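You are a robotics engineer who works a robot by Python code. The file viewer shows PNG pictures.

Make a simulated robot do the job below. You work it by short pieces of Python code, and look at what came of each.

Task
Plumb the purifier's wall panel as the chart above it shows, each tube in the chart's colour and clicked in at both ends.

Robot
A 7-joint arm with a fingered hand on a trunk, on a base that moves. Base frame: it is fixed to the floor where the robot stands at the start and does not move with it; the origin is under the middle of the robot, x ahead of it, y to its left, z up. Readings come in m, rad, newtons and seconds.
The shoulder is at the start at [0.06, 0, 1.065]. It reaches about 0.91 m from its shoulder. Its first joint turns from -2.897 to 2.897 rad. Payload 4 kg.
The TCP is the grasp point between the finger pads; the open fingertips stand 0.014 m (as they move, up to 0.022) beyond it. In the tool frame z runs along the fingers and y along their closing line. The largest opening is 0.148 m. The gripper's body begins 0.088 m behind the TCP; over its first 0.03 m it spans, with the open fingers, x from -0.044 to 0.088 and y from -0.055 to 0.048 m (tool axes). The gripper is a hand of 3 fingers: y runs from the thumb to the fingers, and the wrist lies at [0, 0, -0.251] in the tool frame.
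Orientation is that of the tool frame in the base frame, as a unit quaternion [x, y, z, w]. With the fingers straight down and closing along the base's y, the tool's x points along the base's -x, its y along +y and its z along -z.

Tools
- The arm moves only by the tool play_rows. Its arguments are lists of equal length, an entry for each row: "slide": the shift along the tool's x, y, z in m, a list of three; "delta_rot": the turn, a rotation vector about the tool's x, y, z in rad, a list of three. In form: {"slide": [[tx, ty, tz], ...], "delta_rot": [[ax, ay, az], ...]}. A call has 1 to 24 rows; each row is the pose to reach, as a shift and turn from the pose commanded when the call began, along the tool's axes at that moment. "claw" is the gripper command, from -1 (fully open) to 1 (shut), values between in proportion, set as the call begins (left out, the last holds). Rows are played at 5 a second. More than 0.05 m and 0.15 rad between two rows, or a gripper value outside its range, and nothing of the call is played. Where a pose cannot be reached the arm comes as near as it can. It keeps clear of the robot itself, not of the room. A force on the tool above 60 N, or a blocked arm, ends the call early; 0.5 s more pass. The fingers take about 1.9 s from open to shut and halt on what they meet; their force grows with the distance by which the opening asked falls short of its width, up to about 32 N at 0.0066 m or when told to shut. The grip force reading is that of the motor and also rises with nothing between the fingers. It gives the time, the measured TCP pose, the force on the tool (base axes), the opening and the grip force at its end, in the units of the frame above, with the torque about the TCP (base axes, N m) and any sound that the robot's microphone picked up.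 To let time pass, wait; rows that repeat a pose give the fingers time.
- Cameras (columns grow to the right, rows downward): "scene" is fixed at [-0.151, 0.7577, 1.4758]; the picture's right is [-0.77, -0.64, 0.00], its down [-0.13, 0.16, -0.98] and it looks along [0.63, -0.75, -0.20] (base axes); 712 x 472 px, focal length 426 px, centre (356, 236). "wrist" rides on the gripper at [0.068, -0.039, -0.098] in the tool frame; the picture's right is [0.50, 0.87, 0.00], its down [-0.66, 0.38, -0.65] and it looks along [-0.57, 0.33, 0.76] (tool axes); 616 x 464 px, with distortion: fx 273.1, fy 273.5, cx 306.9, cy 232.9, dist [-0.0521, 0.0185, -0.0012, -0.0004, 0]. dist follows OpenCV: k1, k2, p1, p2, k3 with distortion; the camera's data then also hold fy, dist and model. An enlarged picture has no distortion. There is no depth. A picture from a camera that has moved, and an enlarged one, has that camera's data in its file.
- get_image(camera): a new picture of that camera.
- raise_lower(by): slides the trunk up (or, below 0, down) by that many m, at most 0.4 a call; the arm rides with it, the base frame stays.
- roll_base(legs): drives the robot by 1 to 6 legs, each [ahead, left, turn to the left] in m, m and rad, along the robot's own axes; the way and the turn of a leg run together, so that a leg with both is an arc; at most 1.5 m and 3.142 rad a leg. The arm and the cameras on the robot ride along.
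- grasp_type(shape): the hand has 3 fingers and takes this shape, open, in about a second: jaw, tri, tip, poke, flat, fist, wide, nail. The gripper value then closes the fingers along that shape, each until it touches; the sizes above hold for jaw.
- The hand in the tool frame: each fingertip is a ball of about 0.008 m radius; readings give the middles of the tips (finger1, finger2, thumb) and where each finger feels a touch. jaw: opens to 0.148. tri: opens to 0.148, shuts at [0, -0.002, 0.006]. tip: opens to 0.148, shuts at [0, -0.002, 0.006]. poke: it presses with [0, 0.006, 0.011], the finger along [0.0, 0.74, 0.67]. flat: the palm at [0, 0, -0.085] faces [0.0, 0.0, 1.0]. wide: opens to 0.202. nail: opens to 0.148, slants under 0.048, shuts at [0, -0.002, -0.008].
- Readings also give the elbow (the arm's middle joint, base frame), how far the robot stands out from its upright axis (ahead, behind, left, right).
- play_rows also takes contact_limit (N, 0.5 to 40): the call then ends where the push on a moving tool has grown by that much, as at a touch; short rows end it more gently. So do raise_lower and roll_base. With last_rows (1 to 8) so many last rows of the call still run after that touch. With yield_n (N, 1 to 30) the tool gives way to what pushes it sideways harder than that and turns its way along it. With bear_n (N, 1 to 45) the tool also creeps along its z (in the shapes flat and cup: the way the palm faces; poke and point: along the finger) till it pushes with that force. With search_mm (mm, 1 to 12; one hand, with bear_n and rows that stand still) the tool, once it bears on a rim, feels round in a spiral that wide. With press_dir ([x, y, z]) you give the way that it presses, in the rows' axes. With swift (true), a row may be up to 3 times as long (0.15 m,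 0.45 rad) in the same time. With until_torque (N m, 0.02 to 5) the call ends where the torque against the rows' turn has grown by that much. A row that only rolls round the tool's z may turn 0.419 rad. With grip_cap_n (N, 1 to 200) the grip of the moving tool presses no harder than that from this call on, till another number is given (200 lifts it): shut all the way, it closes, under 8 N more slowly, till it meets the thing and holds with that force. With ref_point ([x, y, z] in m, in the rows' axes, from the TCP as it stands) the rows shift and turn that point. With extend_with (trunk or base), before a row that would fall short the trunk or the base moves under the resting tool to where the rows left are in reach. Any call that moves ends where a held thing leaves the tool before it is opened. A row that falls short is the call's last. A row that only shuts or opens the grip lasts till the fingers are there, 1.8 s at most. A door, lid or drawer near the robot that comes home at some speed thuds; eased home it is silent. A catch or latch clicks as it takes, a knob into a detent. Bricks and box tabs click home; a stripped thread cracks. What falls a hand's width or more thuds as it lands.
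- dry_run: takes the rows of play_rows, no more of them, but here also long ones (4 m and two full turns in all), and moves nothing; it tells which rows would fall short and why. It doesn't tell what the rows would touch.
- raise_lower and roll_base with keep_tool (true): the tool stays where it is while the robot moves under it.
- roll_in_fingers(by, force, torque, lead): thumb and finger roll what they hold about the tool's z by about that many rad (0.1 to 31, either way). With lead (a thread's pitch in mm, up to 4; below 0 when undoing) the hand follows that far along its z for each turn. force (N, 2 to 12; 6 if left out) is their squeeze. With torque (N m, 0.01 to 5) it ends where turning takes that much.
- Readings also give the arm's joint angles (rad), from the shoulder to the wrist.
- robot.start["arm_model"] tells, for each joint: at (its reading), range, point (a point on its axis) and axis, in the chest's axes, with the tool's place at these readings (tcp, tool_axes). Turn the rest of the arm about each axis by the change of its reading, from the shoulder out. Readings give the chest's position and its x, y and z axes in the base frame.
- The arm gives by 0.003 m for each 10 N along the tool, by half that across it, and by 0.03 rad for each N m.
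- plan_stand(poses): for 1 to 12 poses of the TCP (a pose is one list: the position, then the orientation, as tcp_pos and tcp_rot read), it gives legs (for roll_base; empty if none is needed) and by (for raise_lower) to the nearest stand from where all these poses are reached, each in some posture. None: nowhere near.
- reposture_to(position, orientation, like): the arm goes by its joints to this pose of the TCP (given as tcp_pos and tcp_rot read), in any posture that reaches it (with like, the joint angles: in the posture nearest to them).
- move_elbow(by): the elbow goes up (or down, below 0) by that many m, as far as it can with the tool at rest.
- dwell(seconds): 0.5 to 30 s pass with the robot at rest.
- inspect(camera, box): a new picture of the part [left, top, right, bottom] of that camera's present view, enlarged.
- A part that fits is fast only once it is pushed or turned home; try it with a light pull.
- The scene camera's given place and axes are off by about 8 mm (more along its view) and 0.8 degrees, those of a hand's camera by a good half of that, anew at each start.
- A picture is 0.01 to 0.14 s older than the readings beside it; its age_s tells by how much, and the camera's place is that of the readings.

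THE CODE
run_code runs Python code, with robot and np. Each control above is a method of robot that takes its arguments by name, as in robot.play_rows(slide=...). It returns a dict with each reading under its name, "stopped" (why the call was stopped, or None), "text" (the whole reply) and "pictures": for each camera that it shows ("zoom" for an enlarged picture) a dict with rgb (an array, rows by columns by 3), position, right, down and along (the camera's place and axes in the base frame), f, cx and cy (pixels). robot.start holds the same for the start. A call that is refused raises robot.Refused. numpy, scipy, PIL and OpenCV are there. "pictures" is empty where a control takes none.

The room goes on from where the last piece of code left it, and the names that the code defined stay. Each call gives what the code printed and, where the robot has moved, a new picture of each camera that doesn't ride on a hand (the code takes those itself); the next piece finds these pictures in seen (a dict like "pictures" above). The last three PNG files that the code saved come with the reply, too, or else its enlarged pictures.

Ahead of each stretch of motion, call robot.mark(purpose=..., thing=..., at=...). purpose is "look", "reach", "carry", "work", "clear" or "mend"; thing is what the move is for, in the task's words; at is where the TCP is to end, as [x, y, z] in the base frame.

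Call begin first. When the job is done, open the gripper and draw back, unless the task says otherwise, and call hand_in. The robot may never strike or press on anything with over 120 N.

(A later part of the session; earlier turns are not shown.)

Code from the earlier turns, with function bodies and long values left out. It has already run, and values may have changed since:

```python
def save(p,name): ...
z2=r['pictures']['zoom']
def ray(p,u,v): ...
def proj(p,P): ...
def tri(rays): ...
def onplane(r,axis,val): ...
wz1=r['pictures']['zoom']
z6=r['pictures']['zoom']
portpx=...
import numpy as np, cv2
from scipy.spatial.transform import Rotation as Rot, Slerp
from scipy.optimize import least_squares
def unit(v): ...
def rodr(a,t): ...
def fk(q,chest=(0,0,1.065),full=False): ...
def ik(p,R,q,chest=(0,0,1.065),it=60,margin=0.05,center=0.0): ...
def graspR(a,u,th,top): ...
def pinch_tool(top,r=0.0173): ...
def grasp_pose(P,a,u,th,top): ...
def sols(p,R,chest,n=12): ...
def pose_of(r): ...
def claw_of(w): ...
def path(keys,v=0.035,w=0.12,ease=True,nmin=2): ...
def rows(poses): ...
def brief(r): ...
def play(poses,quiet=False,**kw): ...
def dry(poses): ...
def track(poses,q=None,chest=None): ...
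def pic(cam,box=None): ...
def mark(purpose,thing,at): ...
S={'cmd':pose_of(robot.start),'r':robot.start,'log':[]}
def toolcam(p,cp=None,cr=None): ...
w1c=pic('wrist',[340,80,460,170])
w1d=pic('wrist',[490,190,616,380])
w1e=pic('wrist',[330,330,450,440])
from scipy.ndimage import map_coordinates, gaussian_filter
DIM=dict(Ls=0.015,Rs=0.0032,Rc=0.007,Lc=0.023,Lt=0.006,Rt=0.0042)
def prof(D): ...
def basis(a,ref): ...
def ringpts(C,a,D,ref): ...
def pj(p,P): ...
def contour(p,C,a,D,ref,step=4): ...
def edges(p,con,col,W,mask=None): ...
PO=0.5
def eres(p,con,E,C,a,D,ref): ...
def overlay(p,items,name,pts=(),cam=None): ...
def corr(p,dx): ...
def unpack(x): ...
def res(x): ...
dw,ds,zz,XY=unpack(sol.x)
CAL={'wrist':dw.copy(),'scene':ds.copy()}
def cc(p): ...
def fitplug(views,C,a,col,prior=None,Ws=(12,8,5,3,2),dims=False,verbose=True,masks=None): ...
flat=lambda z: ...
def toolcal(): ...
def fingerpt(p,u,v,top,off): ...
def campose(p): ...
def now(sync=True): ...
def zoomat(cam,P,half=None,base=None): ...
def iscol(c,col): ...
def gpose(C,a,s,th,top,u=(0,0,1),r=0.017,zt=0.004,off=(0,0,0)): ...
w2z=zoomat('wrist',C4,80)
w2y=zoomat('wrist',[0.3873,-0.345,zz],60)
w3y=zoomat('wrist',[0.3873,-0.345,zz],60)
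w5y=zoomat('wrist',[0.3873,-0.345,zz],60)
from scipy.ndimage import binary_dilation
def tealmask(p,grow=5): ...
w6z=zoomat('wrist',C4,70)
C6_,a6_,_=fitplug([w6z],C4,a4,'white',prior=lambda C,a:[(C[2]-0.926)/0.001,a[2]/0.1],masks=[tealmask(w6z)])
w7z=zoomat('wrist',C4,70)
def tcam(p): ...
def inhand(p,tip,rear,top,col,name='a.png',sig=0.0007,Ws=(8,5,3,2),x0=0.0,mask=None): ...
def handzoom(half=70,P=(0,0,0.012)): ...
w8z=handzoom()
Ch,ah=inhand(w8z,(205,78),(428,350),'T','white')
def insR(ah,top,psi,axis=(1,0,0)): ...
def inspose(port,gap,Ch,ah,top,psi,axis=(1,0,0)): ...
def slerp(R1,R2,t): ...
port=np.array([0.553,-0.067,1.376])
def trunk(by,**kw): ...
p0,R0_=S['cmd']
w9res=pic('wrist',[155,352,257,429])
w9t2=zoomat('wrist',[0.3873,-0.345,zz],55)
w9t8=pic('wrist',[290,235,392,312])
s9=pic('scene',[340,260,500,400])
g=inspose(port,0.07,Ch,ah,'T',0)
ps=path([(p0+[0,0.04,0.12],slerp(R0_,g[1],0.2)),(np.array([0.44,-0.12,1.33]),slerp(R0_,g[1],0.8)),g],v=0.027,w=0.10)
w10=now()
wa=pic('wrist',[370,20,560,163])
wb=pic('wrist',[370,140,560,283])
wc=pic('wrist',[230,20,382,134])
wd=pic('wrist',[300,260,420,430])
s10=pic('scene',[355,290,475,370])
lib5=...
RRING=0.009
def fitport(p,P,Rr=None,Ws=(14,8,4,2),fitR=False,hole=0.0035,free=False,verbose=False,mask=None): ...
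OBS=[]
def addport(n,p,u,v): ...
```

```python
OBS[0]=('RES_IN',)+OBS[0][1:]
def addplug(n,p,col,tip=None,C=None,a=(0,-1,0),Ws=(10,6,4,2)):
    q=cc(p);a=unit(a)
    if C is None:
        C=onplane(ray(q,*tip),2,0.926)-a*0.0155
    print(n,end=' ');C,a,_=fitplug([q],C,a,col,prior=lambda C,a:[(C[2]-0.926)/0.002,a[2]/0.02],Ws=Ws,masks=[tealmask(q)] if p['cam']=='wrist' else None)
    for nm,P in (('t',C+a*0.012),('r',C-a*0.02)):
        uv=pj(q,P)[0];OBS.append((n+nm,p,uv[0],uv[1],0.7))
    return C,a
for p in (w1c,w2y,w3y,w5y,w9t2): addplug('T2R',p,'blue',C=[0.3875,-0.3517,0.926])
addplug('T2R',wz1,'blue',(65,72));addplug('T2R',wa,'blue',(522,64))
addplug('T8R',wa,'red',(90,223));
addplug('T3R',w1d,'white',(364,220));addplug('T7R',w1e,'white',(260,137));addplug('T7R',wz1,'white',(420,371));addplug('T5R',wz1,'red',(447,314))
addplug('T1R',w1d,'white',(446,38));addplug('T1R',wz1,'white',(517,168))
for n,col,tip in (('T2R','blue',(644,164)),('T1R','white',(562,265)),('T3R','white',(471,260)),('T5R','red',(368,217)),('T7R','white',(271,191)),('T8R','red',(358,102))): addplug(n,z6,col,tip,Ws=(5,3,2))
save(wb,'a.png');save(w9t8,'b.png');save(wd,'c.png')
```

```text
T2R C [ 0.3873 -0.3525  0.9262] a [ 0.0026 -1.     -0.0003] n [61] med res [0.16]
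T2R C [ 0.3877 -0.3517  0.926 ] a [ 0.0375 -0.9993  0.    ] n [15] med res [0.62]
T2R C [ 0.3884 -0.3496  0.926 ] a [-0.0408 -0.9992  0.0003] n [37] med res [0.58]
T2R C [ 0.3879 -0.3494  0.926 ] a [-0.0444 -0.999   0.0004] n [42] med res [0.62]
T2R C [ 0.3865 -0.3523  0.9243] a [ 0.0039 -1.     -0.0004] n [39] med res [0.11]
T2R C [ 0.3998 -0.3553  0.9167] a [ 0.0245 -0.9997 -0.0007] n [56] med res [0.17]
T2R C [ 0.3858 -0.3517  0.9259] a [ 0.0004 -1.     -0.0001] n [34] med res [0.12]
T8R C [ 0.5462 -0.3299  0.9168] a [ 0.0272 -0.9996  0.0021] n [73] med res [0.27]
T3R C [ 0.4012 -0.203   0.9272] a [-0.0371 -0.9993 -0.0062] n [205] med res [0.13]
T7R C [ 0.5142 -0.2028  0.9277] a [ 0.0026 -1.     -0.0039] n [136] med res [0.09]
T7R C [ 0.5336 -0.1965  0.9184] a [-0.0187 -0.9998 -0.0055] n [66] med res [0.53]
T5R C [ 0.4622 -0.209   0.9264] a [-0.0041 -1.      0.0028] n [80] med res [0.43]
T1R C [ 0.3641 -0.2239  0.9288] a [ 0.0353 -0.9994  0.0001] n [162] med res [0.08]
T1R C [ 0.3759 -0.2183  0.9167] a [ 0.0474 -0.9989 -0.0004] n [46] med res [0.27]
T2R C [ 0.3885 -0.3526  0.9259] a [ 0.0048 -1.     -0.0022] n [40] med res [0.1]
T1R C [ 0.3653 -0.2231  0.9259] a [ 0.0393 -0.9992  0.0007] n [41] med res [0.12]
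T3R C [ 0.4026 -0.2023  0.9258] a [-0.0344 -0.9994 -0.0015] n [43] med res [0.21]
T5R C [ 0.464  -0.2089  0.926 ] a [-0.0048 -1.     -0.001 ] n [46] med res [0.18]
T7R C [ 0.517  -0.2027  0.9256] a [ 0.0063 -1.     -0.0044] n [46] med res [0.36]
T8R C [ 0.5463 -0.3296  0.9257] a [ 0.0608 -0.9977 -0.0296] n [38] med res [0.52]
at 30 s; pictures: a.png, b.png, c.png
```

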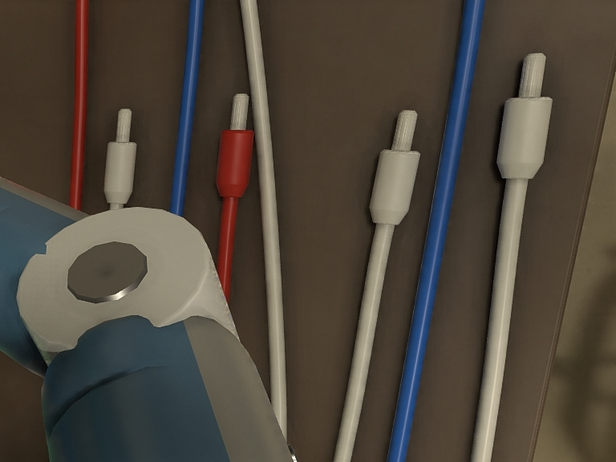

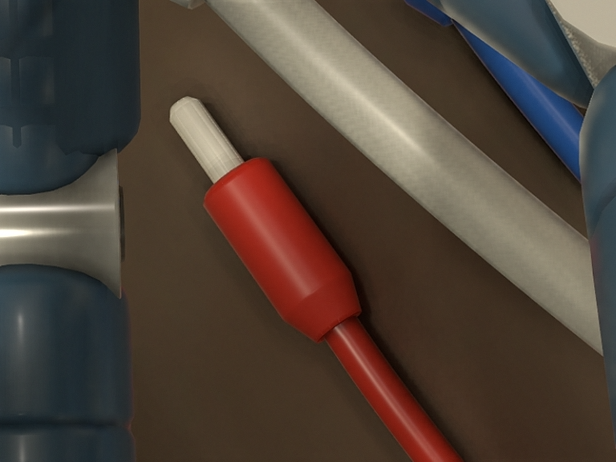

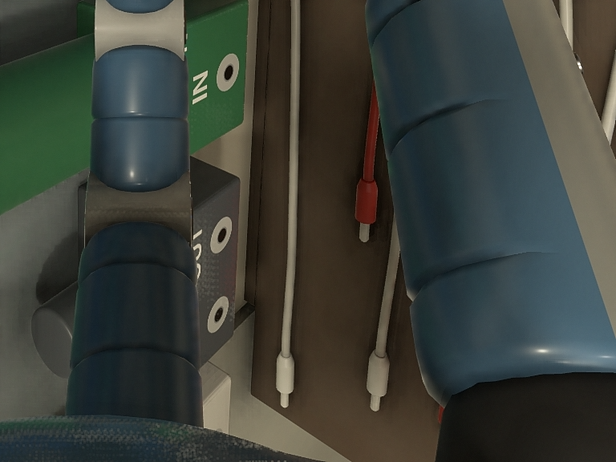

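```python
def rob(r,c): return np.sign(r)*c*np.sqrt(np.log1p((r/c)**2))
def fitplug(views,C,a,col,prior=None,Ws=(12,8,5,3,2),dims=False,verbose=True,masks=None):
    C=np.array(C,float);a=unit(a);D=dict(DIM);ref=unit(np.cross(a,[0.3,0.5,0.81]))
    for W in Ws:
        ms=[]
        for i,p in enumerate(views):
            Wi=W if p['cam']=='wrist' else min(W,4)
            ms.append(edges(p,contour(p,C,a,D,ref,step=3),col,Wi,masks[i] if masks else None))
        e1,e2=basis(a,ref)
        def up(x): return C+x[:3]*1e-3,unit(a+x[3]*0.02*e1+x[4]*0.02*e2)
        def f(x):
            C2,a2=up(x);o=[rob(eres(p,con,E,C2,a2,D,ref),max(0.7,W/3))*0.4 for p,(con,E) in zip(views,ms) if len(con)]
            o.append(x*0.1)
            if prior:o.append(np.array(prior(C2,a2)))
            return np.concatenate(o)
        s=least_squares(f,np.zeros(5));C,a=up(s.x)
    if verbose:
        print('C',C,'a',a,'n',[len(c) for c,_ in ms],'med res',[round(float(np.median(np.abs(eres(p,con,E,C,a,D,ref)))),2) if len(con) else None for p,(con,E) in zip(views,ms)])
    return C,a,D
def tealmask(p,grow=5):
    from scipy.ndimage import binary_opening
    im=gaussian_filter(p['rgb'].astype(float),(1,1,0));R,G,B=im[...,0],im[...,1],im[...,2]
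    m=(B>R*1.2+3)&(B<1.38*G)&(G>R*1.1)
    m=binary_dilation(binary_opening(m,iterations=4),iterations=grow)
    return lambda E:m[np.clip(E[:,1].astype(int),0,m.shape[0]-1),np.clip(E[:,0].astype(int),0,m.shape[1]-1)]
OBS=[o for o in OBS if not o[0].startswith('T') or o[0].startswith('TANK')]
for p in (w1c,w2y,w3y,w5y,w9t2): addplug('T2R',p,'blue',C=[0.3875,-0.3517,0.926])
addplug('T2R',wz1,'blue',(65,72));addplug('T2R',wa,'blue',(522,64))
addplug('T8R',wa,'red',(90,223));addplug('T8R',w9t8,'red',(184,104))
addplug('T3R',w1d,'white',(364,220));addplug('T7R',w1e,'white',(260,137));addplug('T7R',wz1,'white',(420,371));addplug('T5R',wz1,'red',(447,314))
addplug('T1R',w1d,'white',(446,38));addplug('T1R',wz1,'white',(517,168))
addplug('T1R',wb,'white',(535,56));addplug('T3R',wb,'white',(407,113));addplug('T7R',wb,'white',(125,110))
for n,col,tip in (('T2R','blue',(644,164)),('T1R','white',(562,265)),('T3R','white',(471,260)),('T5R','red',(368,217)),('T7R','white',(271,191)),('T8R','red',(358,102))): addplug(n,z6,col,tip,Ws=(5,3,2))
addport('CARBON_IN',wd,228,72);addport('VALVE_OUT',wd,221,236);addport('VALVE_IN',wd,217,314)
def bundle():
    names=sorted({o[0] for o in OBS});views=sorted({o[1]['n'] for o in OBS if o[1]['cam']=='wrist'})
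    P0={}
    for n in names:
        os_=[o for o in OBS if o[0]==n]
        P0[n]=onplane(ray(cc(os_[0][1]),os_[0][2],os_[0][3]),*((2,0.926) if n[0]=='T' and n[1].isdigit() else (0,0.55)))
    nv=len(views)
    def up(x): return x[:6]*1e-3,x[6:12]*1e-3,x[12:12+6*nv].reshape(-1,6)*1e-3,x[12+6*nv:-4].reshape(-1,3)*1e-3,x[-4:]
    raw=[{k:v for k,v in o[1].items() if k not in('rgb','sm')} for o in OBS]
    def f(x):
        dw,ds,dv,dP,pl=up(x);o=[dw[:3]/0.004,dw[3:]/0.006,ds[:3]/0.008,ds[3:]/0.012,(dv[:,:3]/0.0005).ravel(),(dv[:,3:]/0.0008).ravel()]
        Pn={n:P0[n]+d for n,d in zip(names,dP)}
        for (n,p,u,v,sg),rw in zip(OBS,raw):
            q=corr(rw,dw+dv[views.index(p['n'])] if p['cam']=='wrist' else ds);o.append(rob((pj(q,Pn[n])[0]-[u,v])/sg,2))
        for n in names:
            if n[0]=='T' and n[1].isdigit(): o.append([(Pn[n][2]-0.926-pl[0]*1e-3)/0.0002])
            else: o.append([(Pn[n][0]-0.55-pl[1]*1e-3-pl[2]*1e-3*Pn[n][1])/0.0002])
        o.append(pl*0.05)
        return np.concatenate(o)
    x0=np.r_[CAL['wrist']*1e3,CAL['scene']*1e3,np.zeros(6*nv+3*len(names)+4)]
    s=least_squares(f,x0);dw,ds,dv,dP,pl=up(s.x);sd=np.sqrt(np.diag(np.linalg.inv(s.jac.T@s.jac)))
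    print('wrist',dw*1e3,'sd',sd[:6]);print('scene',ds*1e3,'sd',sd[6:12]);print('planes',pl,sd[-4:]);print('view noise',dict(zip(views,np.round(dv*1e3,1).tolist())));print('cost',s.cost,len(s.fun))
    return dw,ds,{n:P0[n]+d for n,d in zip(names,dP)},pl
dw2,ds2,PTS,pl=bundle()
for n,P in PTS.items():print(n,P)
```

```text
T2R C [ 0.3872 -0.3524  0.9263] a [ 0.0039 -1.      0.0006] n [214] med res [0.11]
T2R C [ 0.3875 -0.3506  0.9259] a [ 0.0702 -0.9975  0.0004] n [29] med res [0.67]
T2R C [ 0.3882 -0.3498  0.9264] a [-0.0225 -0.9997  0.0007] n [36] med res [0.6]
T2R C [ 0.3879 -0.3494  0.926 ] a [-0.0448 -0.999   0.0002] n [44] med res [0.72]
T2R C [ 0.3865 -0.3475  0.9246] a [ 0.0074 -0.9998 -0.0172] n [265] med res [0.25]
T2R C [ 0.3878 -0.352   0.9254] a [ 0.0046 -1.      0.0006] n [127] med res [0.37]
T2R C [ 0.3858 -0.3516  0.9262] a [ 0.0013 -1.      0.0003] n [107] med res [0.14]
T8R C [ 0.5424 -0.3274  0.9256] a [ 0.0281 -0.9996 -0.    ] n [73] med res [0.42]
T8R C [ 0.5447 -0.3279  0.9268] a [ 0.0272 -0.9996 -0.0011] n [203] med res [0.15]
T3R C [ 0.4012 -0.203   0.9271] a [-0.0375 -0.9993 -0.0048] n [205] med res [0.11]
T7R C [ 0.5151 -0.2024  0.9268] a [-0.0001 -1.     -0.0025] n [141] med res [0.08]
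T7R C [ 0.518  -0.2006  0.9256] a [ 0.0121 -0.9999  0.0001] n [71] med res [0.93]
T5R C [ 0.4627 -0.2088  0.9262] a [-0.001  -1.      0.0007] n [80] med res [0.39]
T1R C [ 0.3641 -0.2239  0.9281] a [ 0.0344 -0.9994 -0.0021] n [162] med res [0.11]
T1R C [ 0.3654 -0.2224  0.9253] a [ 0.0352 -0.9994  0.0016] n [61] med res [0.42]
T1R C [ 0.3627 -0.2229  0.9264] a [ 0.0338 -0.9994 -0.0014] n [96] med res [0.19]
T3R C [ 0.3998 -0.202   0.926 ] a [-0.0374 -0.9993 -0.0004] n [86] med res [0.09]
T7R C [ 0.5136 -0.2019  0.9258] a [ 0.0032 -1.     -0.0001] n [68] med res [0.26]
T2R C [ 0.3885 -0.3526  0.9259] a [ 0.0034 -1.     -0.0014] n [39] med res [0.11]
T1R C [ 0.3652 -0.223   0.9259] a [ 0.0379 -0.9993  0.0003] n [41] med res [0.08]
T3R C [ 0.4025 -0.2022  0.9259] a [-0.0374 -0.9993 -0.0006] n [43] med res [0.24]
T5R C [ 0.464  -0.2089  0.926 ] a [-0.0043 -1.     -0.0013] n [47] med res [0.2]
T7R C [ 0.5168 -0.2023  0.9258] a [ 0.0041 -1.     -0.0021] n [46] med res [0.32]
T8R C [ 0.5459 -0.3287  0.9258] a [ 0.0381 -0.9993 -0.0035] n [41] med res [0.56]
port [ 0.553  -0.0642  1.0685] R [9.8079 3.8082] n [72, 72] res 0.28
    CARBON_IN [0.3913 0.5434]
port [0.553  0.0287 1.0691] R [9.7678 3.7692] n [72, 72] res 0.29
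    VALVE_OUT [ 0.6985 -0.8192]
port [0.553  0.0777 1.0694] R [9.8127 3.8547] n [72, 72] res 0.25
    VALVE_IN [1.4888 0.5407]
wrist [ 3.2745 -1.2249 -1.4999 -9.2488 -2.8037  2.4675] sd [0.8837 0.8408 0.8511 1.4857 1.5441 2.1558]
scene [ -0.3013   3.6369  -2.3841  -5.6215 -14.3449   0.5712] sd [3.082  2.0712 2.4065 1.5488 2.481  1.6038]
planes [-0.31    1.7266  1.5021  0.    ] [ 0.8961  1.0609  2.4763 20.    ]
view noise {0: [0.2, 0.0, 0.1, -0.1, 0.2, 0.4], 1: [1.1, 0.8, 0.9, -0.3, 0.3, 0.5], 2: [-1.2, 0.4, 0.6, -0.2, -0.5, -0.1], 3: [-0.1, -0.6, -0.3, 0.2, -0.0, -0.1], 5: [-0.6, -0.3, -0.5, 0.1, -0.2, -0.3], 10: [1.0, -0.3, -0.6, 0.2, 0.4, -0.9], 11: [-0.2, 0.0, -0.2, -0.1, -0.3, 0.7]}
cost 113.58396996816671 228
CARBON_IN [ 0.5516 -0.0675  1.0751]
CARBON_OUT [ 0.5516 -0.0673  1.377 ]
DRAIN_IN [ 0.5511 -0.3844  1.2362]
FEED_OUT [0.5521 0.2447 1.3769]
MEM_IN [ 0.5515 -0.1779  1.3771]
MEM_PURE [ 0.5514 -0.2024  1.0751]
MEM_WASTE [ 0.5515 -0.154   1.0751]
POL_IN [ 0.5513 -0.2888  1.1959]
POL_OUT [ 0.5513 -0.2886  1.3771]
RES_IN [ 0.5513 -0.2849  1.0754]
RES_OUT [ 0.5512 -0.3331  1.0752]
SED_IN [0.552  0.1592 1.3769]
SED_OUT [0.552  0.1589 1.075 ]
T1Rr [ 0.3644 -0.2043  0.9256]
T1Rt [ 0.3656 -0.2366  0.9257]
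T2Rr [ 0.3884 -0.3337  0.9257]
T2Rt [ 0.3884 -0.3658  0.9257]
T3Rr [ 0.4032 -0.1833  0.9257]
T3Rt [ 0.402  -0.2155  0.9257]
T5Rr [ 0.464  -0.1901  0.9256]
T5Rt [ 0.464  -0.2222  0.9256]
T7Rr [ 0.5166 -0.1828  0.9258]
T7Rt [ 0.5167 -0.2149  0.9258]
T8Rr [ 0.5452 -0.3093  0.9257]
T8Rt [ 0.5463 -0.3417  0.9257]
TANK_IN [ 0.5511 -0.3842  1.3772]
VALVE_IN [0.5518 0.0724 1.075 ]
VALVE_OUT [0.5518 0.0241 1.075 ]
at 30 s; pictures: none, as the robot has not moved
```

```python
def uncorr(q,dx):
    R2=np.stack([q['right'],q['down'],q['along']],1);Rm=R2@Rot.from_rotvec(dx[3:]).as_matrix().T
    p=dict(q);p['position']=q['position']-Rm@dx[:3];p['right'],p['down'],p['along']=Rm.T;return p
for nm in ('w2y','w3y','w5y','w9t2','w2z','w5z','w6z','w7z','w8z'): globals()[nm]=uncorr(globals()[nm],CAL['wrist'])
for nm in ('s2z','s4','s5','s8'): globals()[nm]=uncorr(globals()[nm],CAL['scene'])
def rawof(p): return p.get('raw',p)
def cc(p):
    p=rawof(p)
    if 'sm' not in p: p['sm']=gaussian_filter(p['rgb'].astype(float),(0.8,0.8,0))
    q=corr(p,CAL[p['cam']]);q['raw']=p;return q
OBS=[o for o in OBS if not (o[0].startswith('T2R') and o[1]['n' if 'n' in o[1] else 'f'] in (2,3,5,10))]
for p in (w2y,w3y,w5y,w9t2): addplug('T2R',p,'blue',C=[0.3875,-0.3517,0.926])
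addplug('T6R',w2z,'blue',C=[0.4891,-0.3512,0.926]);addplug('T6R',z6,'blue',(470,114),Ws=(5,3,2))
dw2,ds2,PTS,pl=bundle()
for n,P in PTS.items():print(n,P)
```

```text
T2R C [ 0.3878 -0.3514  0.926 ] a [ 0.0061 -1.     -0.0019] n [336] med res [0.36]
T2R C [ 0.3874 -0.3518  0.9265] a [ 0.0058 -1.     -0.0061] n [333] med res [0.37]
T2R C [ 0.3871 -0.3513  0.9264] a [ 0.0054 -0.9999 -0.0087] n [351] med res [0.32]
T2R C [ 0.3884 -0.3516  0.9276] a [ 0.0042 -0.9999 -0.0094] n [263] med res [0.3]
T6R C [ 0.4893 -0.3513  0.9264] a [-0.0007 -1.     -0.0004] n [148] med res [0.12]
T6R C [ 0.4909 -0.3528  0.926 ] a [ 0.0196 -0.9998 -0.0007] n [41] med res [0.18]
wrist [ 4.2162 -0.8836 -1.539  -9.237  -3.2671  2.5969] sd [0.8629 0.8256 0.8321 1.4625 1.4629 2.1163]
scene [  1.0341   3.6118   1.2224  -6.0158 -14.7916   0.2833] sd [2.9554 1.9012 2.3088 1.384  2.4094 1.569 ]
planes [0.5693 0.5643 0.5789 0.    ] [ 0.8845  1.0418  2.462  20.    ]
view noise {0: [-0.1, 0.3, 0.0, -0.1, -0.0, 0.2], 1: [0.4, 0.5, 0.3, -0.2, 0.1, 0.2], 2: [-0.2, -0.6, -0.0, 0.3, -0.1, -0.0], 3: [-0.0, 0.0, 0.1, -0.0, -0.0, 0.0], 5: [-0.4, -0.1, 0.2, -0.1, -0.1, -0.1], 10: [0.7, -0.2, -0.6, 0.1, 0.4, -0.3], 11: [-0.3, 0.1, -0.0, -0.2, -0.3, 0.1]}
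cost 14.494373675548616 238
CARBON_IN [ 0.5505 -0.0676  1.0754]
CARBON_OUT [ 0.5505 -0.0673  1.3763]
DRAIN_IN [ 0.5503 -0.3834  1.2359]
FEED_OUT [0.5507 0.2436 1.3762]
MEM_IN [ 0.5505 -0.1776  1.3763]
MEM_PURE [ 0.5504 -0.2021  1.0754]
MEM_WASTE [ 0.5505 -0.1539  1.0754]
POL_IN [ 0.5504 -0.2883  1.1958]
POL_OUT [ 0.5504 -0.2879  1.3763]
RES_IN [ 0.5504 -0.2843  1.0754]
RES_OUT [ 0.5504 -0.3324  1.0754]
SED_IN [0.5507 0.1583 1.3762]
SED_OUT [0.5507 0.1581 1.0754]
T1Rr [ 0.364  -0.204   0.9265]
T1Rt [ 0.3652 -0.2362  0.9266]
T2Rr [ 0.3879 -0.333   0.9265]
T2Rt [ 0.3881 -0.3652  0.9266]
T3Rr [ 0.4026 -0.1831  0.9266]
T3Rt [ 0.4015 -0.2152  0.9265]
T5Rr [ 0.4633 -0.1898  0.9265]
T5Rt [ 0.4633 -0.2218  0.9265]
T6Rr [ 0.4901 -0.3329  0.9266]
T6Rt [ 0.4904 -0.3652  0.9266]
T7Rr [ 0.5157 -0.1826  0.9266]
T7Rt [ 0.5158 -0.2146  0.9266]
T8Rr [ 0.5443 -0.3086  0.9266]
T8Rt [ 0.5454 -0.3408  0.9265]
TANK_IN [ 0.5503 -0.3832  1.3763]
VALVE_IN [0.5506 0.0718 1.0754]
VALVE_OUT [0.5506 0.0237 1.0754]
at 30 s; pictures: none, as the robot has not moved
```

```python
CAL['wrist']=dw2.copy();CAL['scene']=ds2.copy();ZP=0.9266
print(toolcal()[0])
PORT={k:onplane(ray(cc(v[0]),v[1],v[2]),0,0.5505) for k,v in portpx.items()}
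for k in PORT:
    if k in PTS: PORT[k]=PTS[k].copy()
print(PORT['PUMP_IN'],PORT['PUMP_OUT'])
Ch,ah=inhand(cc(w7z),(186,131),(415,402),'T','white',name='a.png',sig=0.002)
Ch,ah=inhand(cc(w8z),(205,78),(428,350),'T','white',name='b.png',sig=0.002)
q=cc(w6z);C,a,_=fitplug([q],C6_,a6_,'white',prior=lambda C,a:[(C[2]-ZP)/0.002,a[2]/0.1],masks=[tealmask(q)])
P1,_=tri([ray(cc(wa),201,59),ray(cc(s10),485,131)]);P2,_=tri([ray(cc(wa),214,171),ray(cc(s10),456,167)]);print(P1,P2,_)
a=unit(P1-P2);C4,a4,_=fitplug([cc(wa),cc(s10)],P1-a*0.0159,a,'white',Ws=(4,3,2))
overlay(cc(wa),[(C4,a4)],'c.png');
```

```text
[ 0.0716 -0.0362 -0.0986]
[0.5505 0.0672 1.2666] [0.5505 0.0194 1.2664]
init len 0.044818626700577846
C [-0.0011 -0.0058  0.0233] a [-0.0184 -0.6798  0.7331] n [132] med res [0.29]
theta 47.2 yaw -1.1
   s 21.8 side 12.4 up 6.3 dist 13.8
   s 20.6 side -11.4 up 6.1 dist 13.0
   s 13.5 side 0.9 up 16.0 dist 16.0
init len 0.04527480445867865
C [-0.0013 -0.006   0.0238] a [-0.0046 -0.6708  0.7416] n [106] med res [0.35]
theta 47.9 yaw -0.3
   s 20.2 side 12.1 up 6.9 dist 14.0
   s 20.8 side -10.7 up 6.9 dist 12.7
   s 16.6 side 0.6 up 16.8 dist 16.8
C [ 0.4498 -0.3392  0.9269] a [ 0.069  -0.9976  0.0054] n [234] med res [0.12]
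[ 0.4959 -0.3959  0.9404] [ 0.4876 -0.3525  0.9356] [0.0004508144642294338, 0.0004508144642292956]
C [ 0.4932 -0.3808  0.9378] a [ 0.2217 -0.9738  0.0499] n [83, 35] med res [0.14, 0.66]
at 30 s; pictures: a.png, b.png, c.png
```

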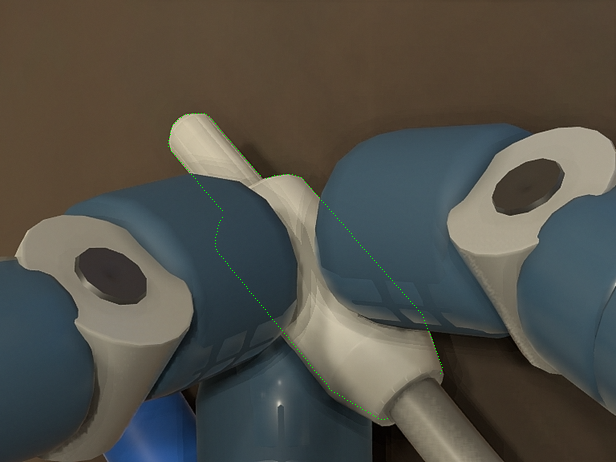

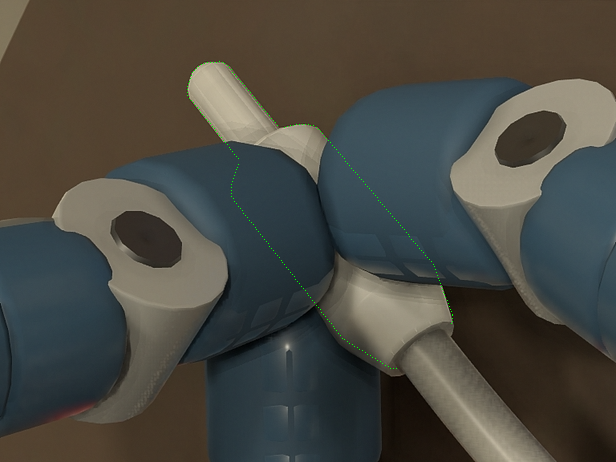

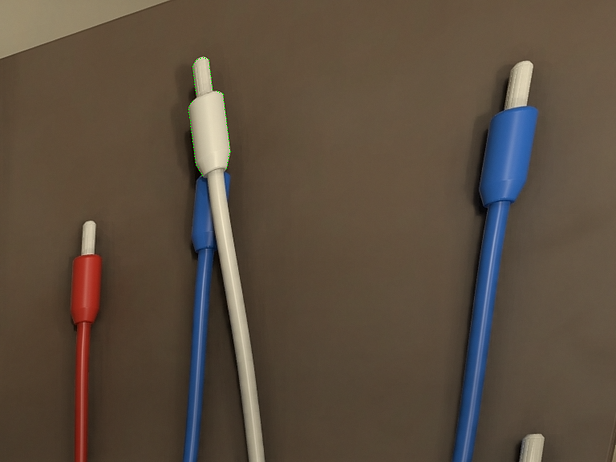

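```python
def cpose(C,a,s,th,top,u=(0,0,1),r=0.023,zt=0.006,low=0.008,off=(0,0,0)):
    """lower tips s behind the collar's face and `low` under the plug's axis"""
    a=unit(a);uu=unit(np.array(u,float)-a*(a@np.array(u,float)))
    return gpose(C,a,s,th,top,u=u,r=r,zt=zt,off=np.array(off)-uu*low)
g=cpose(C4,a4,0.019,52,'T',off=(0,0.004,0.036))
p0,R0_=S['cmd']
ps=path([(np.array([0.45,-0.30,1.15]),slerp(R0_,g[1],0.7)),(g[0]+[-0.01,0.01,0.07],g[1]),g],v=0.035)
print(len(ps));print(track(ps)[[0,len(ps)//2,-1]])
mark('mend','white tube, first end: grip it anew after the slip',cpose(C4,a4,0.019,52,'T')[0])
r=play(ps,claw=claw_of(0.031),grip_cap_n=200)
w11=now();save(w11,'a.png')
q=zoomat('wrist',C4-a4*0.012,70);w11z=q
C4n,a4n,_=fitplug([q],C4,a4,'white',prior=lambda C,a:[(C[2]-C4[2])/0.002,(a[2]-a4[2])/0.05],masks=[tealmask(q)])
C4n,a4n,_=fitplug([q,cc(wa),cc(s10)],C4n,a4n,'white',masks=[tealmask(q),None,None],Ws=(4,3,2))
overlay(q,[(C4n,a4n)],'b.png');
```

```text
12
[[-0.3068 -0.3332 -0.4582  2.1974 -0.9864  0.6961 -1.9745  0.      0.    ]
 [-0.0915  0.2996 -0.5195  2.1528 -1.4866  0.5387 -0.9778  0.      0.    ]
 [-0.0223  0.7348 -0.5107  2.0054 -1.7107  0.4729 -0.4789  0.      0.    ]]
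t 32.6 stop None | p [ 0.4894 -0.3625  0.9757] dcmd mm [-0.1 -2.1 -2. ] deg [-0.02 -0.01  0.11] | F [0.7, 0.3, 0.1] M [-0.01, 0.01, 0.03] | w 0.0311 gf 0.0 | q [-0.023, 0.742, -0.518, 2.005, -1.73, 0.466, -0.461]
    {"joints allow a turn about the tool's z of": [3.491, -3.84]}
cam-pose [ 0.4887 -0.3628  0.9774] vs cmd mm [-0.8 -2.4 -0.3] deg [-0.01 -0.11  0.07] vs read [-0.7 -0.3  1.7] tips [[0.0205, 0.0116, 0.0046], [-0.0194, 0.0116, 0.0052], [0.0003, -0.023, 0.006]]
C [ 0.4934 -0.3812  0.939 ] a [ 0.222  -0.9734  0.0568] n [163] med res [0.14]
C [ 0.4929 -0.3809  0.9397] a [ 0.2252 -0.9729  0.0533] n [164, 85, 30] med res [0.19, 0.36, 0.94]
at 33 s; pictures: scene, a.png, b.png
```

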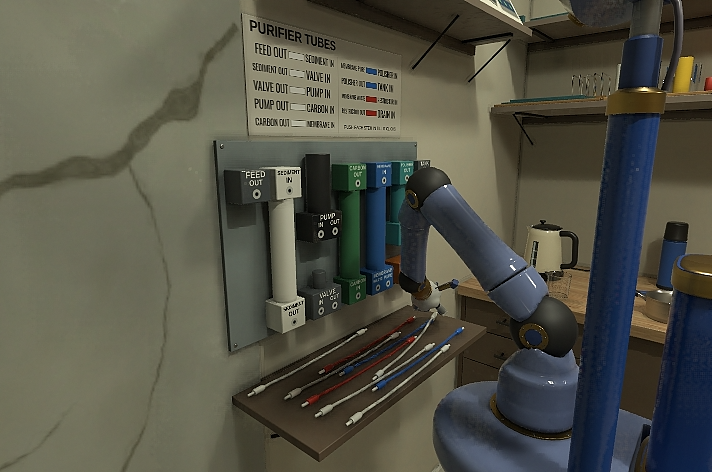

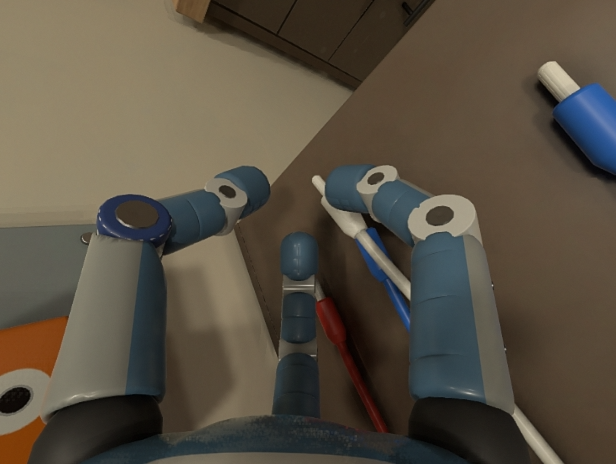

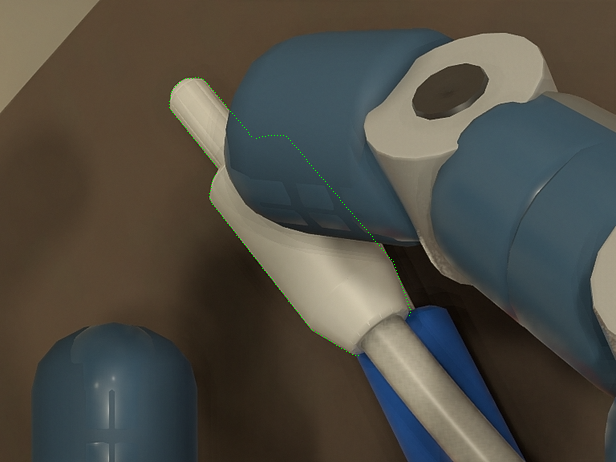

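```python
C4=np.array([0.4931,-0.3811,0.9392]);a4=unit([0.223,-0.973,0.055])
g=cpose(C4,a4,0.0195,52,'T',low=0.0075)
ps=path([(g[0]+[0,0.001,0.012],g[1]),g],v=0.009)
r=play(ps,contact_limit=4)
w12=now(False)
p,R=campose(w12);print(p+np.array(r['fingertips'])@R.T)
q=zoomat('wrist',C4-a4*0.012,70);save(q,'a.png')
Cx,ax,_=fitplug([q],C4,a4,'white',prior=lambda C,a:[(C[2]-C4[2])/0.002,(a[2]-a4[2])/0.05],masks=[tealmask(q)])
```

```text
t 34.5 stop None | p [ 0.4915 -0.3629  0.9429] dcmd mm [ 2.3  1.2 -0.6] deg [ 0.22 -0.05  0.1 ] | F [0.3, 0.8, -1.1] M [-0.02, 0.02, 0.01] | w 0.0311 gf 0.0 | q [0.0, 0.831, -0.489, 1.983, -1.817, 0.48, -0.326]
    {"joints allow a turn about the tool's z of": [3.491, -4.014]}
cam-pose [ 0.4917 -0.3632  0.9434] vs cmd mm [ 2.5  0.9 -0.1] deg [ 0.1  -0.05 -0.01] vs read [ 0.2 -0.3  0.5] tips [[0.0205, 0.0116, 0.0046], [-0.0194, 0.0116, 0.0052], [0.0003, -0.023, 0.006]]
[[ 0.4711 -0.365   0.9312]
 [ 0.5101 -0.3566  0.9309]
 [ 0.4955 -0.3809  0.9588]]
C [ 0.4943 -0.3814  0.9389] a [ 0.2166 -0.9742  0.0626] n [234] med res [0.12]
at 35 s; pictures: scene, a.png
```

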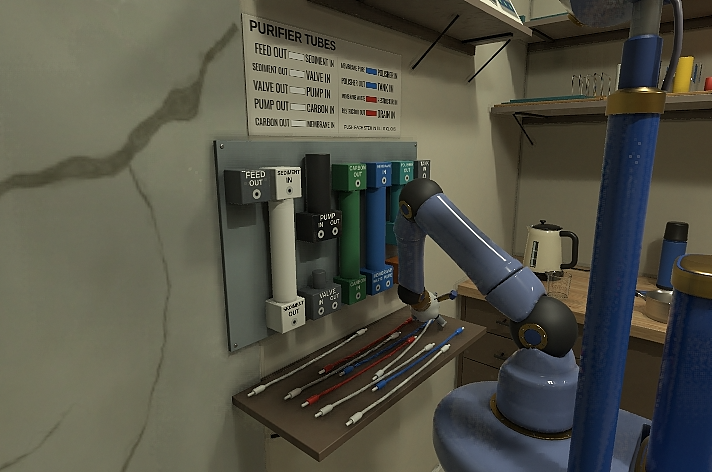

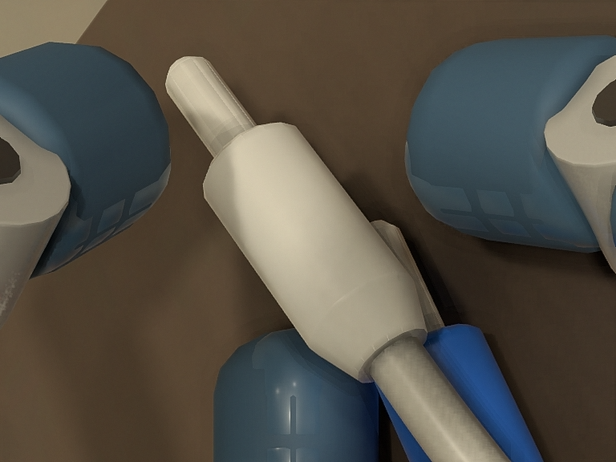

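```python
p,R=S['cmd']
ps=[(p+np.array([0,-0.001,-d]),R) for d in (0.0005,0.001,0.0015,0.0015,0.0015,0.0015)]
r=play(ps,claw=1,grip_cap_n=7)
w13=now(False)
p,R=campose(w13);print(p+np.array(r['fingertips'])@R.T)
q=handzoom();w13z=q;save(q,'a.png')
```

```text
t 36.0 stop None | p [ 0.491  -0.3639  0.9402] dcmd mm [ 1.8  1.2 -1.8] deg [0.26 0.05 0.03] | F [0.4, 0.5, -0.4] M [-0.01, 0.0, 0.01] | w 0.0122 gf 4.8 | q [0.003, 0.836, -0.487, 1.979, -1.826, 0.48, -0.316]
    {'mean force': [0.16, -0.1, 0.13], 'touch': [[0.0076, 0.0052, 0.0041], [-0.0043, 0.0054, 0.0048], [-0.0007, -0.0071, 0.0076]], "joints allow a turn about the tool's z of": [3.491, -4.014]}
cam-pose [ 0.4916 -0.3639  0.9406] vs cmd mm [ 2.4  1.3 -1.4] deg [ 0.14 -0.04  0.07] vs read [0.6 0.  0.4] tips [[0.0129, 0.0072, 0.0054], [-0.0108, 0.0062, 0.006], [0.0008, -0.0119, 0.0051]]
[[ 0.4791 -0.3671  0.9316]
 [ 0.5024 -0.3628  0.9321]
 [ 0.4933 -0.3748  0.9475]]
at 36 s; pictures: scene, a.png
```

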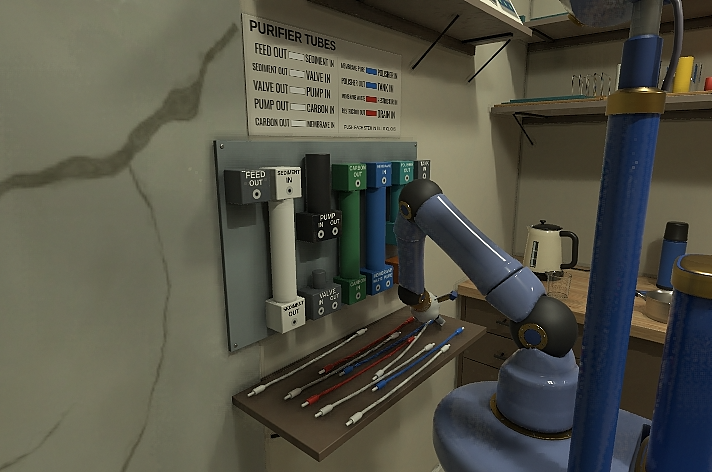

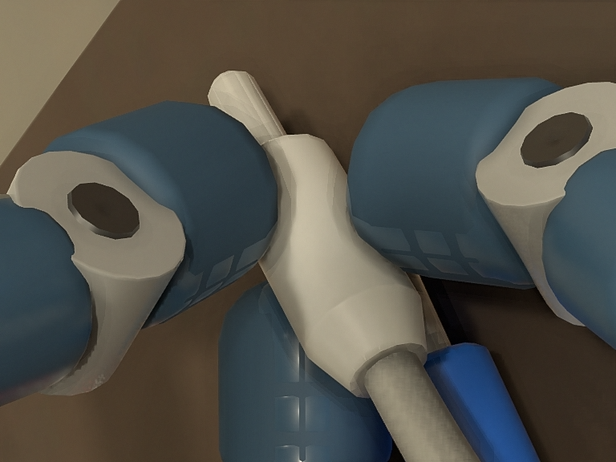

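```python
Ch,ah=inhand(w13z,(228,88),(393,370),'T','white',sig=0.001,x0=0.0008)
mark('carry','white tube, first end, to CARBON OUT',[0.51,-0.07,1.38])
p,R=S['cmd']
ps=[(p+np.array([0,0,d]),R) for d in (0.001,0.004,0.012,0.025,0.036,0.04,0.04)]
r=play(ps,claw=1,grip_cap_n=22)
w14=now(False)
w14z=handzoom();save(w14z,'b.png')
s14=zoomat('scene',C4+[0,0,0.03]);save(s14,'c.png')
```

```text
init len 0.04548318842510633
C [ 0.0021 -0.0051  0.0174] a [ 0.0039 -0.4784  0.8781] n [114] med res [0.34]
theta 61.4 yaw 0.2
   s 16.4 side 10.9 up -5.1 dist 12.0
   s 15.5 side -12.8 up -4.5 dist 13.6
   s 7.5 side -1.2 up 11.9 dist 11.9
t 37.7 stop None | p [ 0.4909 -0.364   0.9816] dcmd mm [ 1.7  1.1 -0.4] deg [0.26 0.05 0.03] | F [0.3, 0.6, -0.8] M [-0.02, -0.01, -0.01] | w 0.0128 gf 15.8 | q [-0.021, 0.733, -0.52, 1.998, -1.71, 0.463, -0.489]
    {'touch': [[0.0083, 0.0055, 0.0039], [-0.0044, 0.0047, 0.005], [0.0, -0.0061, 0.0059]], "joints allow a turn about the tool's z of": [3.491, -3.84]}
cam-pose [ 0.49   -0.3636  0.9806] vs cmd mm [ 0.7  1.6 -1.4] deg [ 0.26 -0.04  0.02] vs read [-0.9  0.4 -1. ] tips [[0.0119, 0.0056, 0.0039], [-0.0101, 0.0048, 0.005], [0.0003, -0.0107, 0.0039]]
at 39 s; pictures: scene, a.png, b.png, c.png
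```

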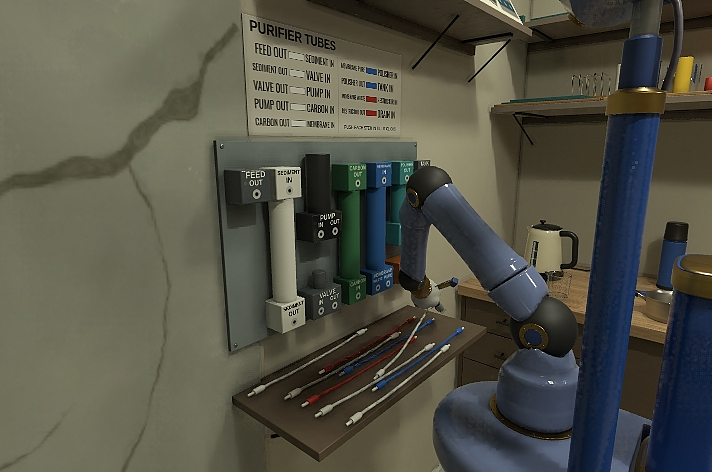

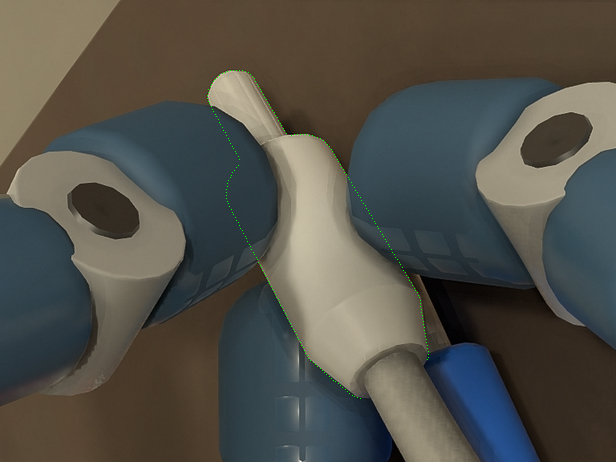

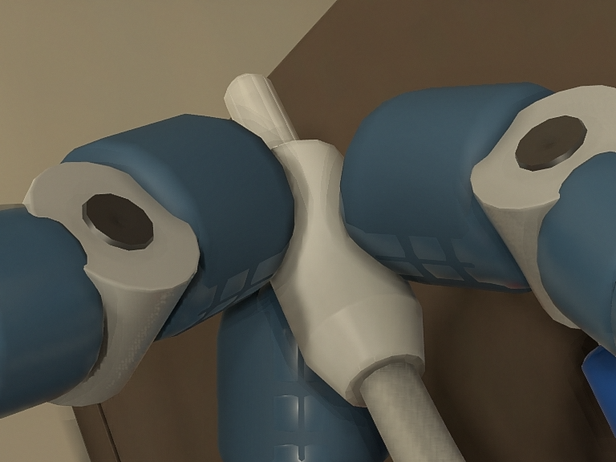

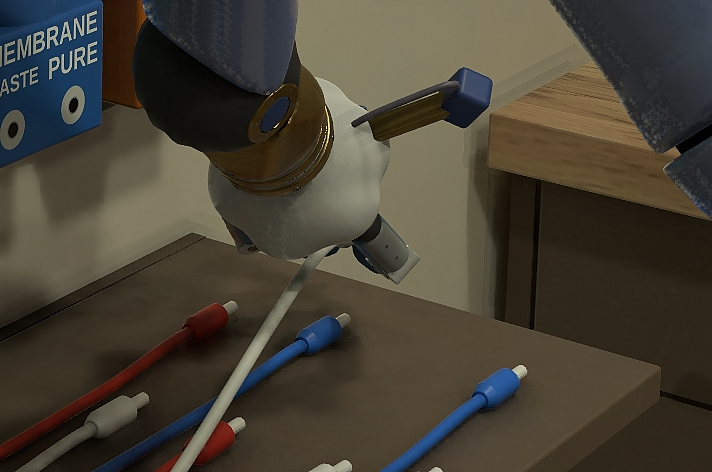

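```python
Ch,ah=inhand(w14z,(245,90),(391,380),'T','white',sig=0.001,x0=0.0008,name='c.png')
port=PORT['CARBON_OUT']
p0,R0_=S['cmd']
g=inspose(port,0.06,Ch,ah,'T',0)
ps=path([(p0+[-0.04,0.03,0.17],slerp(R0_,g[1],0.15)),(np.array([0.44,-0.13,1.33]),slerp(R0_,g[1],0.8)),g],v=0.028,w=0.10)
print(len(ps));T=track(ps);print(T[[0,5,10,15,-1]]);dry(ps[:23]+[inspose(port,-0.02,Ch,ah,'T',0)])
```

```text
init len 0.04715660277943588
C [ 0.0021 -0.004   0.0171] a [ 0.0254 -0.4385  0.8984] n [94] med res [0.36]
theta 64.0 yaw 1.5
   s 15.9 side 10.2 up -2.9 dist 10.6
   s 15.1 side -11.9 up -2.6 dist 12.2
   s 9.0 side -1.6 up 11.8 dist 11.9
20
[[-0.031   0.6862 -0.5334  2.0334 -1.7412  0.4634 -0.4904  0.      0.    ]
 [-0.1656  0.1819 -0.626   2.2587 -1.7917  0.4679 -0.8374  0.      0.    ]
 [-0.2607 -0.3526 -0.5387  2.3549 -1.5172  0.4895 -1.549   0.      0.    ]
 [-0.557  -0.691  -0.5159  2.2684 -1.0689  0.581  -2.2997  0.      0.    ]
 [-0.8249 -0.763  -0.5399  2.1233 -0.9053  0.6816 -2.5968  0.      0.    ]]
every row is in reach
fingertips at the last pose, as now bent (base frame): [[0.542, -0.076, 1.371], [0.542, -0.056, 1.371], [0.548, -0.064, 1.386]]
at 43 s; pictures: scene, c.png
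```

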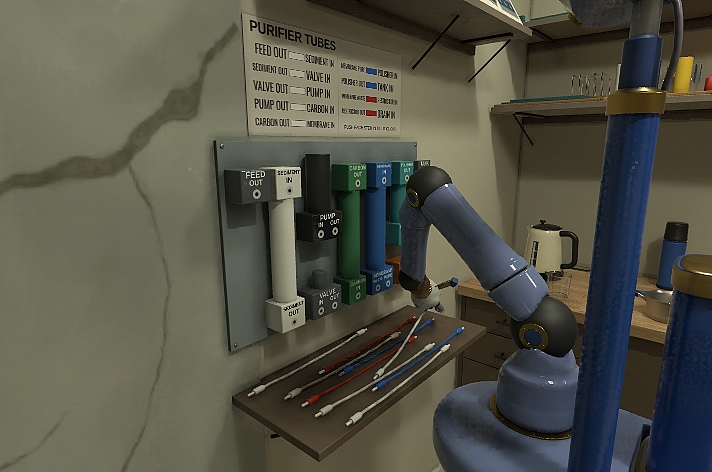

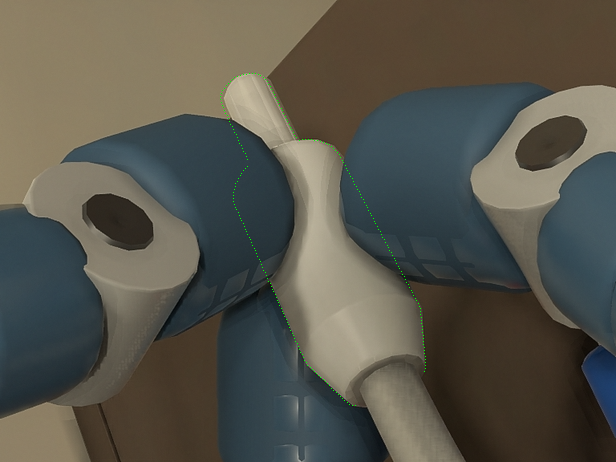

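```python
mark('carry','white tube, first end, to CARBON OUT',inspose(port,0,Ch,ah,'T',0)[0])
r=play(ps)
w15=now(False);save(w15,'a.png')
w15z=handzoom(75);save(w15z,'b.png')
s15=zoomat('scene',port-[0.06,0,0]);save(s15,'c.png')
```

```text
t 47.6 stop None | p [ 0.4613 -0.0642  1.3788] dcmd mm [ 3.9  1.2 -1.3] deg [ 0.23  0.29 -0.13] | F [-0.4, -0.1, 0.1] M [-0.01, -0.01, 0.01] | w 0.011 gf 15.1 | q [-0.829, -0.745, -0.55, 2.112, -0.899, 0.677, -2.597]
    {'touch': [[0.0085, 0.0043, 0.0037], [-0.0026, 0.0045, 0.0037], [0.0018, -0.0055, 0.0056]], "joints allow a turn about the tool's z of": [5.061, -0.524]}
cam-pose [ 0.4618 -0.0643  1.3794] vs cmd mm [ 4.4  1.1 -0.7] deg [ 0.14  0.28 -0.23] vs read [ 0.5 -0.1  0.6] tips [[0.0127, 0.0066, 0.0043], [-0.0072, 0.0063, 0.0051], [-0.0002, -0.0114, 0.0044]]
at 49 s; pictures: scene, a.png, b.png, c.png
```

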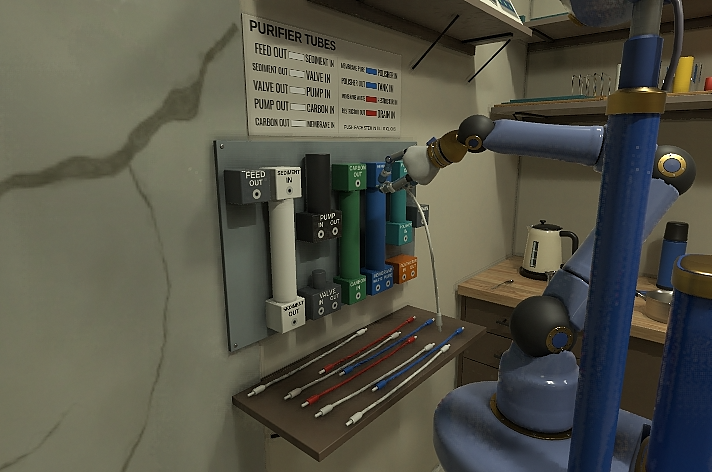

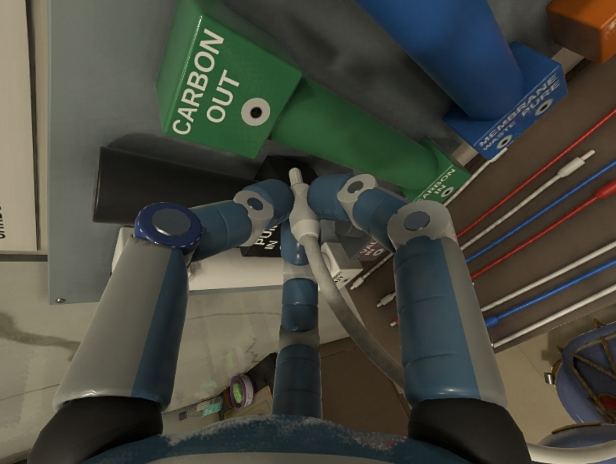

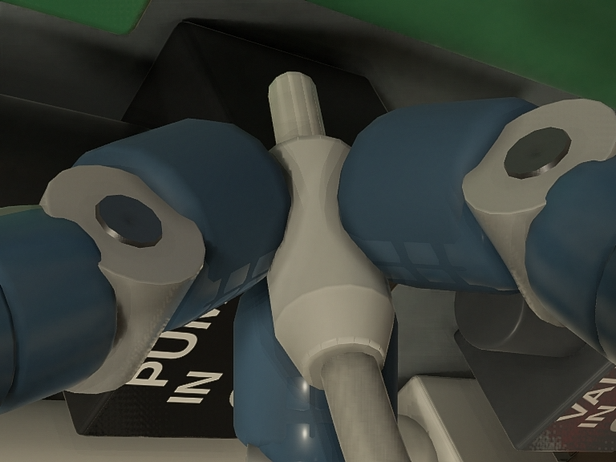

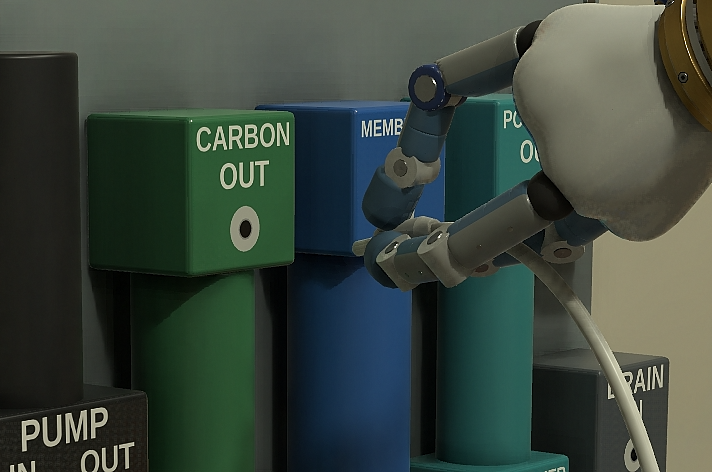

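```python
lib6 = r'''
def intool(q):
    """a corrected picture's camera expressed in the tool frame (pose from the latest wrist picture)"""
    if q['cam']=='wrist': return tcam(q)
    p,R=campose(S['w']);o=dict(q);o['position']=R.T@(q['position']-p)
    for k in('right','down','along'):o[k]=R.T@q[k]
    return o
def tipprior(tips,sig=0.0008):
    def f(C,a):
        d=tips-C;d=np.linalg.norm(d-np.outer(d@a,a),axis=1);return list((d-d.mean())/sig)
    return f
def report(C,a,tips):
    print('   tilt from z %.1f toward az %.0f'%(np.degrees(np.arccos(a[2])),np.degrees(np.arctan2(a[1],a[0]))),'| s',np.round(-((tips-C)@a)*1e3,1),'dist',np.round(np.linalg.norm((tips-C)-np.outer((tips-C)@a,a),axis=1)*1e3,1),'tip',C+a*DIM['Ls'])
def chuck(q,col,C=None,a=None,tip=None,rear=None,extra=(),name='a.png',Ws=(10,6,4,2),sig=0.0008):
    t=intool(q);tips=np.array(S['r']['fingertips']);pr=tipprior(tips,sig)
    if tip is not None:
        def f(x):
            C_=x[:3];a_=unit([x[3],x[4],1]);uv=pj(t,[C_+a_*0.0152,C_-a_*0.0296])
            return np.r_[(uv-[tip,rear]).ravel()/3,pr(C_,a_),x[3:]/0.5]
        x=least_squares(f,[0,0,0.018,0,0],x_scale=[1e-3,1e-3,1e-3,.02,.02]).x;C=x[:3];a=unit([x[3],x[4],1])
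    vs=[t]+[intool(e) for e in extra]
    C,a,_=fitplug(vs,C,a,col,prior=pr,masks=[tealmask(q)]+[tealmask(e,2) for e in extra],Ws=Ws)
    report(C,a,tips)
    if name: overlay(t,[(C,a)],name)
    return C,a
'''
open('lib6.py','w').write(lib6); exec(lib6)
WTHR=60
w15=now(False);w15z=handzoom(75);s15=zoomat('scene',port-[0.06,0,0])
Ch,ah=chuck(w15z,'white',tip=(291,82),rear=(346,364))
overlay(intool(s15),[(Ch,ah)],'b.png')
qp=zoomat('wrist',port,52);P,Rs,n=fitport(qp,port,Rr=0.00963,hole=0.00378,free=True,verbose=True)
P,Rs,n=fitport(qp,port,Rr=0.00963,hole=0.00378,fitR=True,verbose=True)
print(port)
```

```text
cam-pose [ 0.4617 -0.0641  1.3793] vs cmd mm [ 4.3  1.3 -0.8] deg [ 0.13  0.26 -0.25] vs read [0.4 0.1 0.5] tips [[0.0127, 0.0066, 0.0043], [-0.0072, 0.0063, 0.0051], [-0.0002, -0.0114, 0.0044]]
C [ 0.0049 -0.0028  0.0177] a [ 0.1455 -0.2229  0.9639] n [105] med res [0.35]
   tilt from z 15.4 toward az -57 | s [13.9 15.9 11.6] dist [11.7 11.6 11.8] tip [ 0.0072 -0.0064  0.033 ]
port [ 0.5499 -0.0693  1.3766] R [9.3575 3.6535] n [72, 72] res 0.64
port [ 0.5505 -0.0693  1.3765] R [9.4465 3.6222] n [72, 72] res 0.42
[ 0.5505 -0.0673  1.3763]
at 54 s; pictures: a.png, b.png
```

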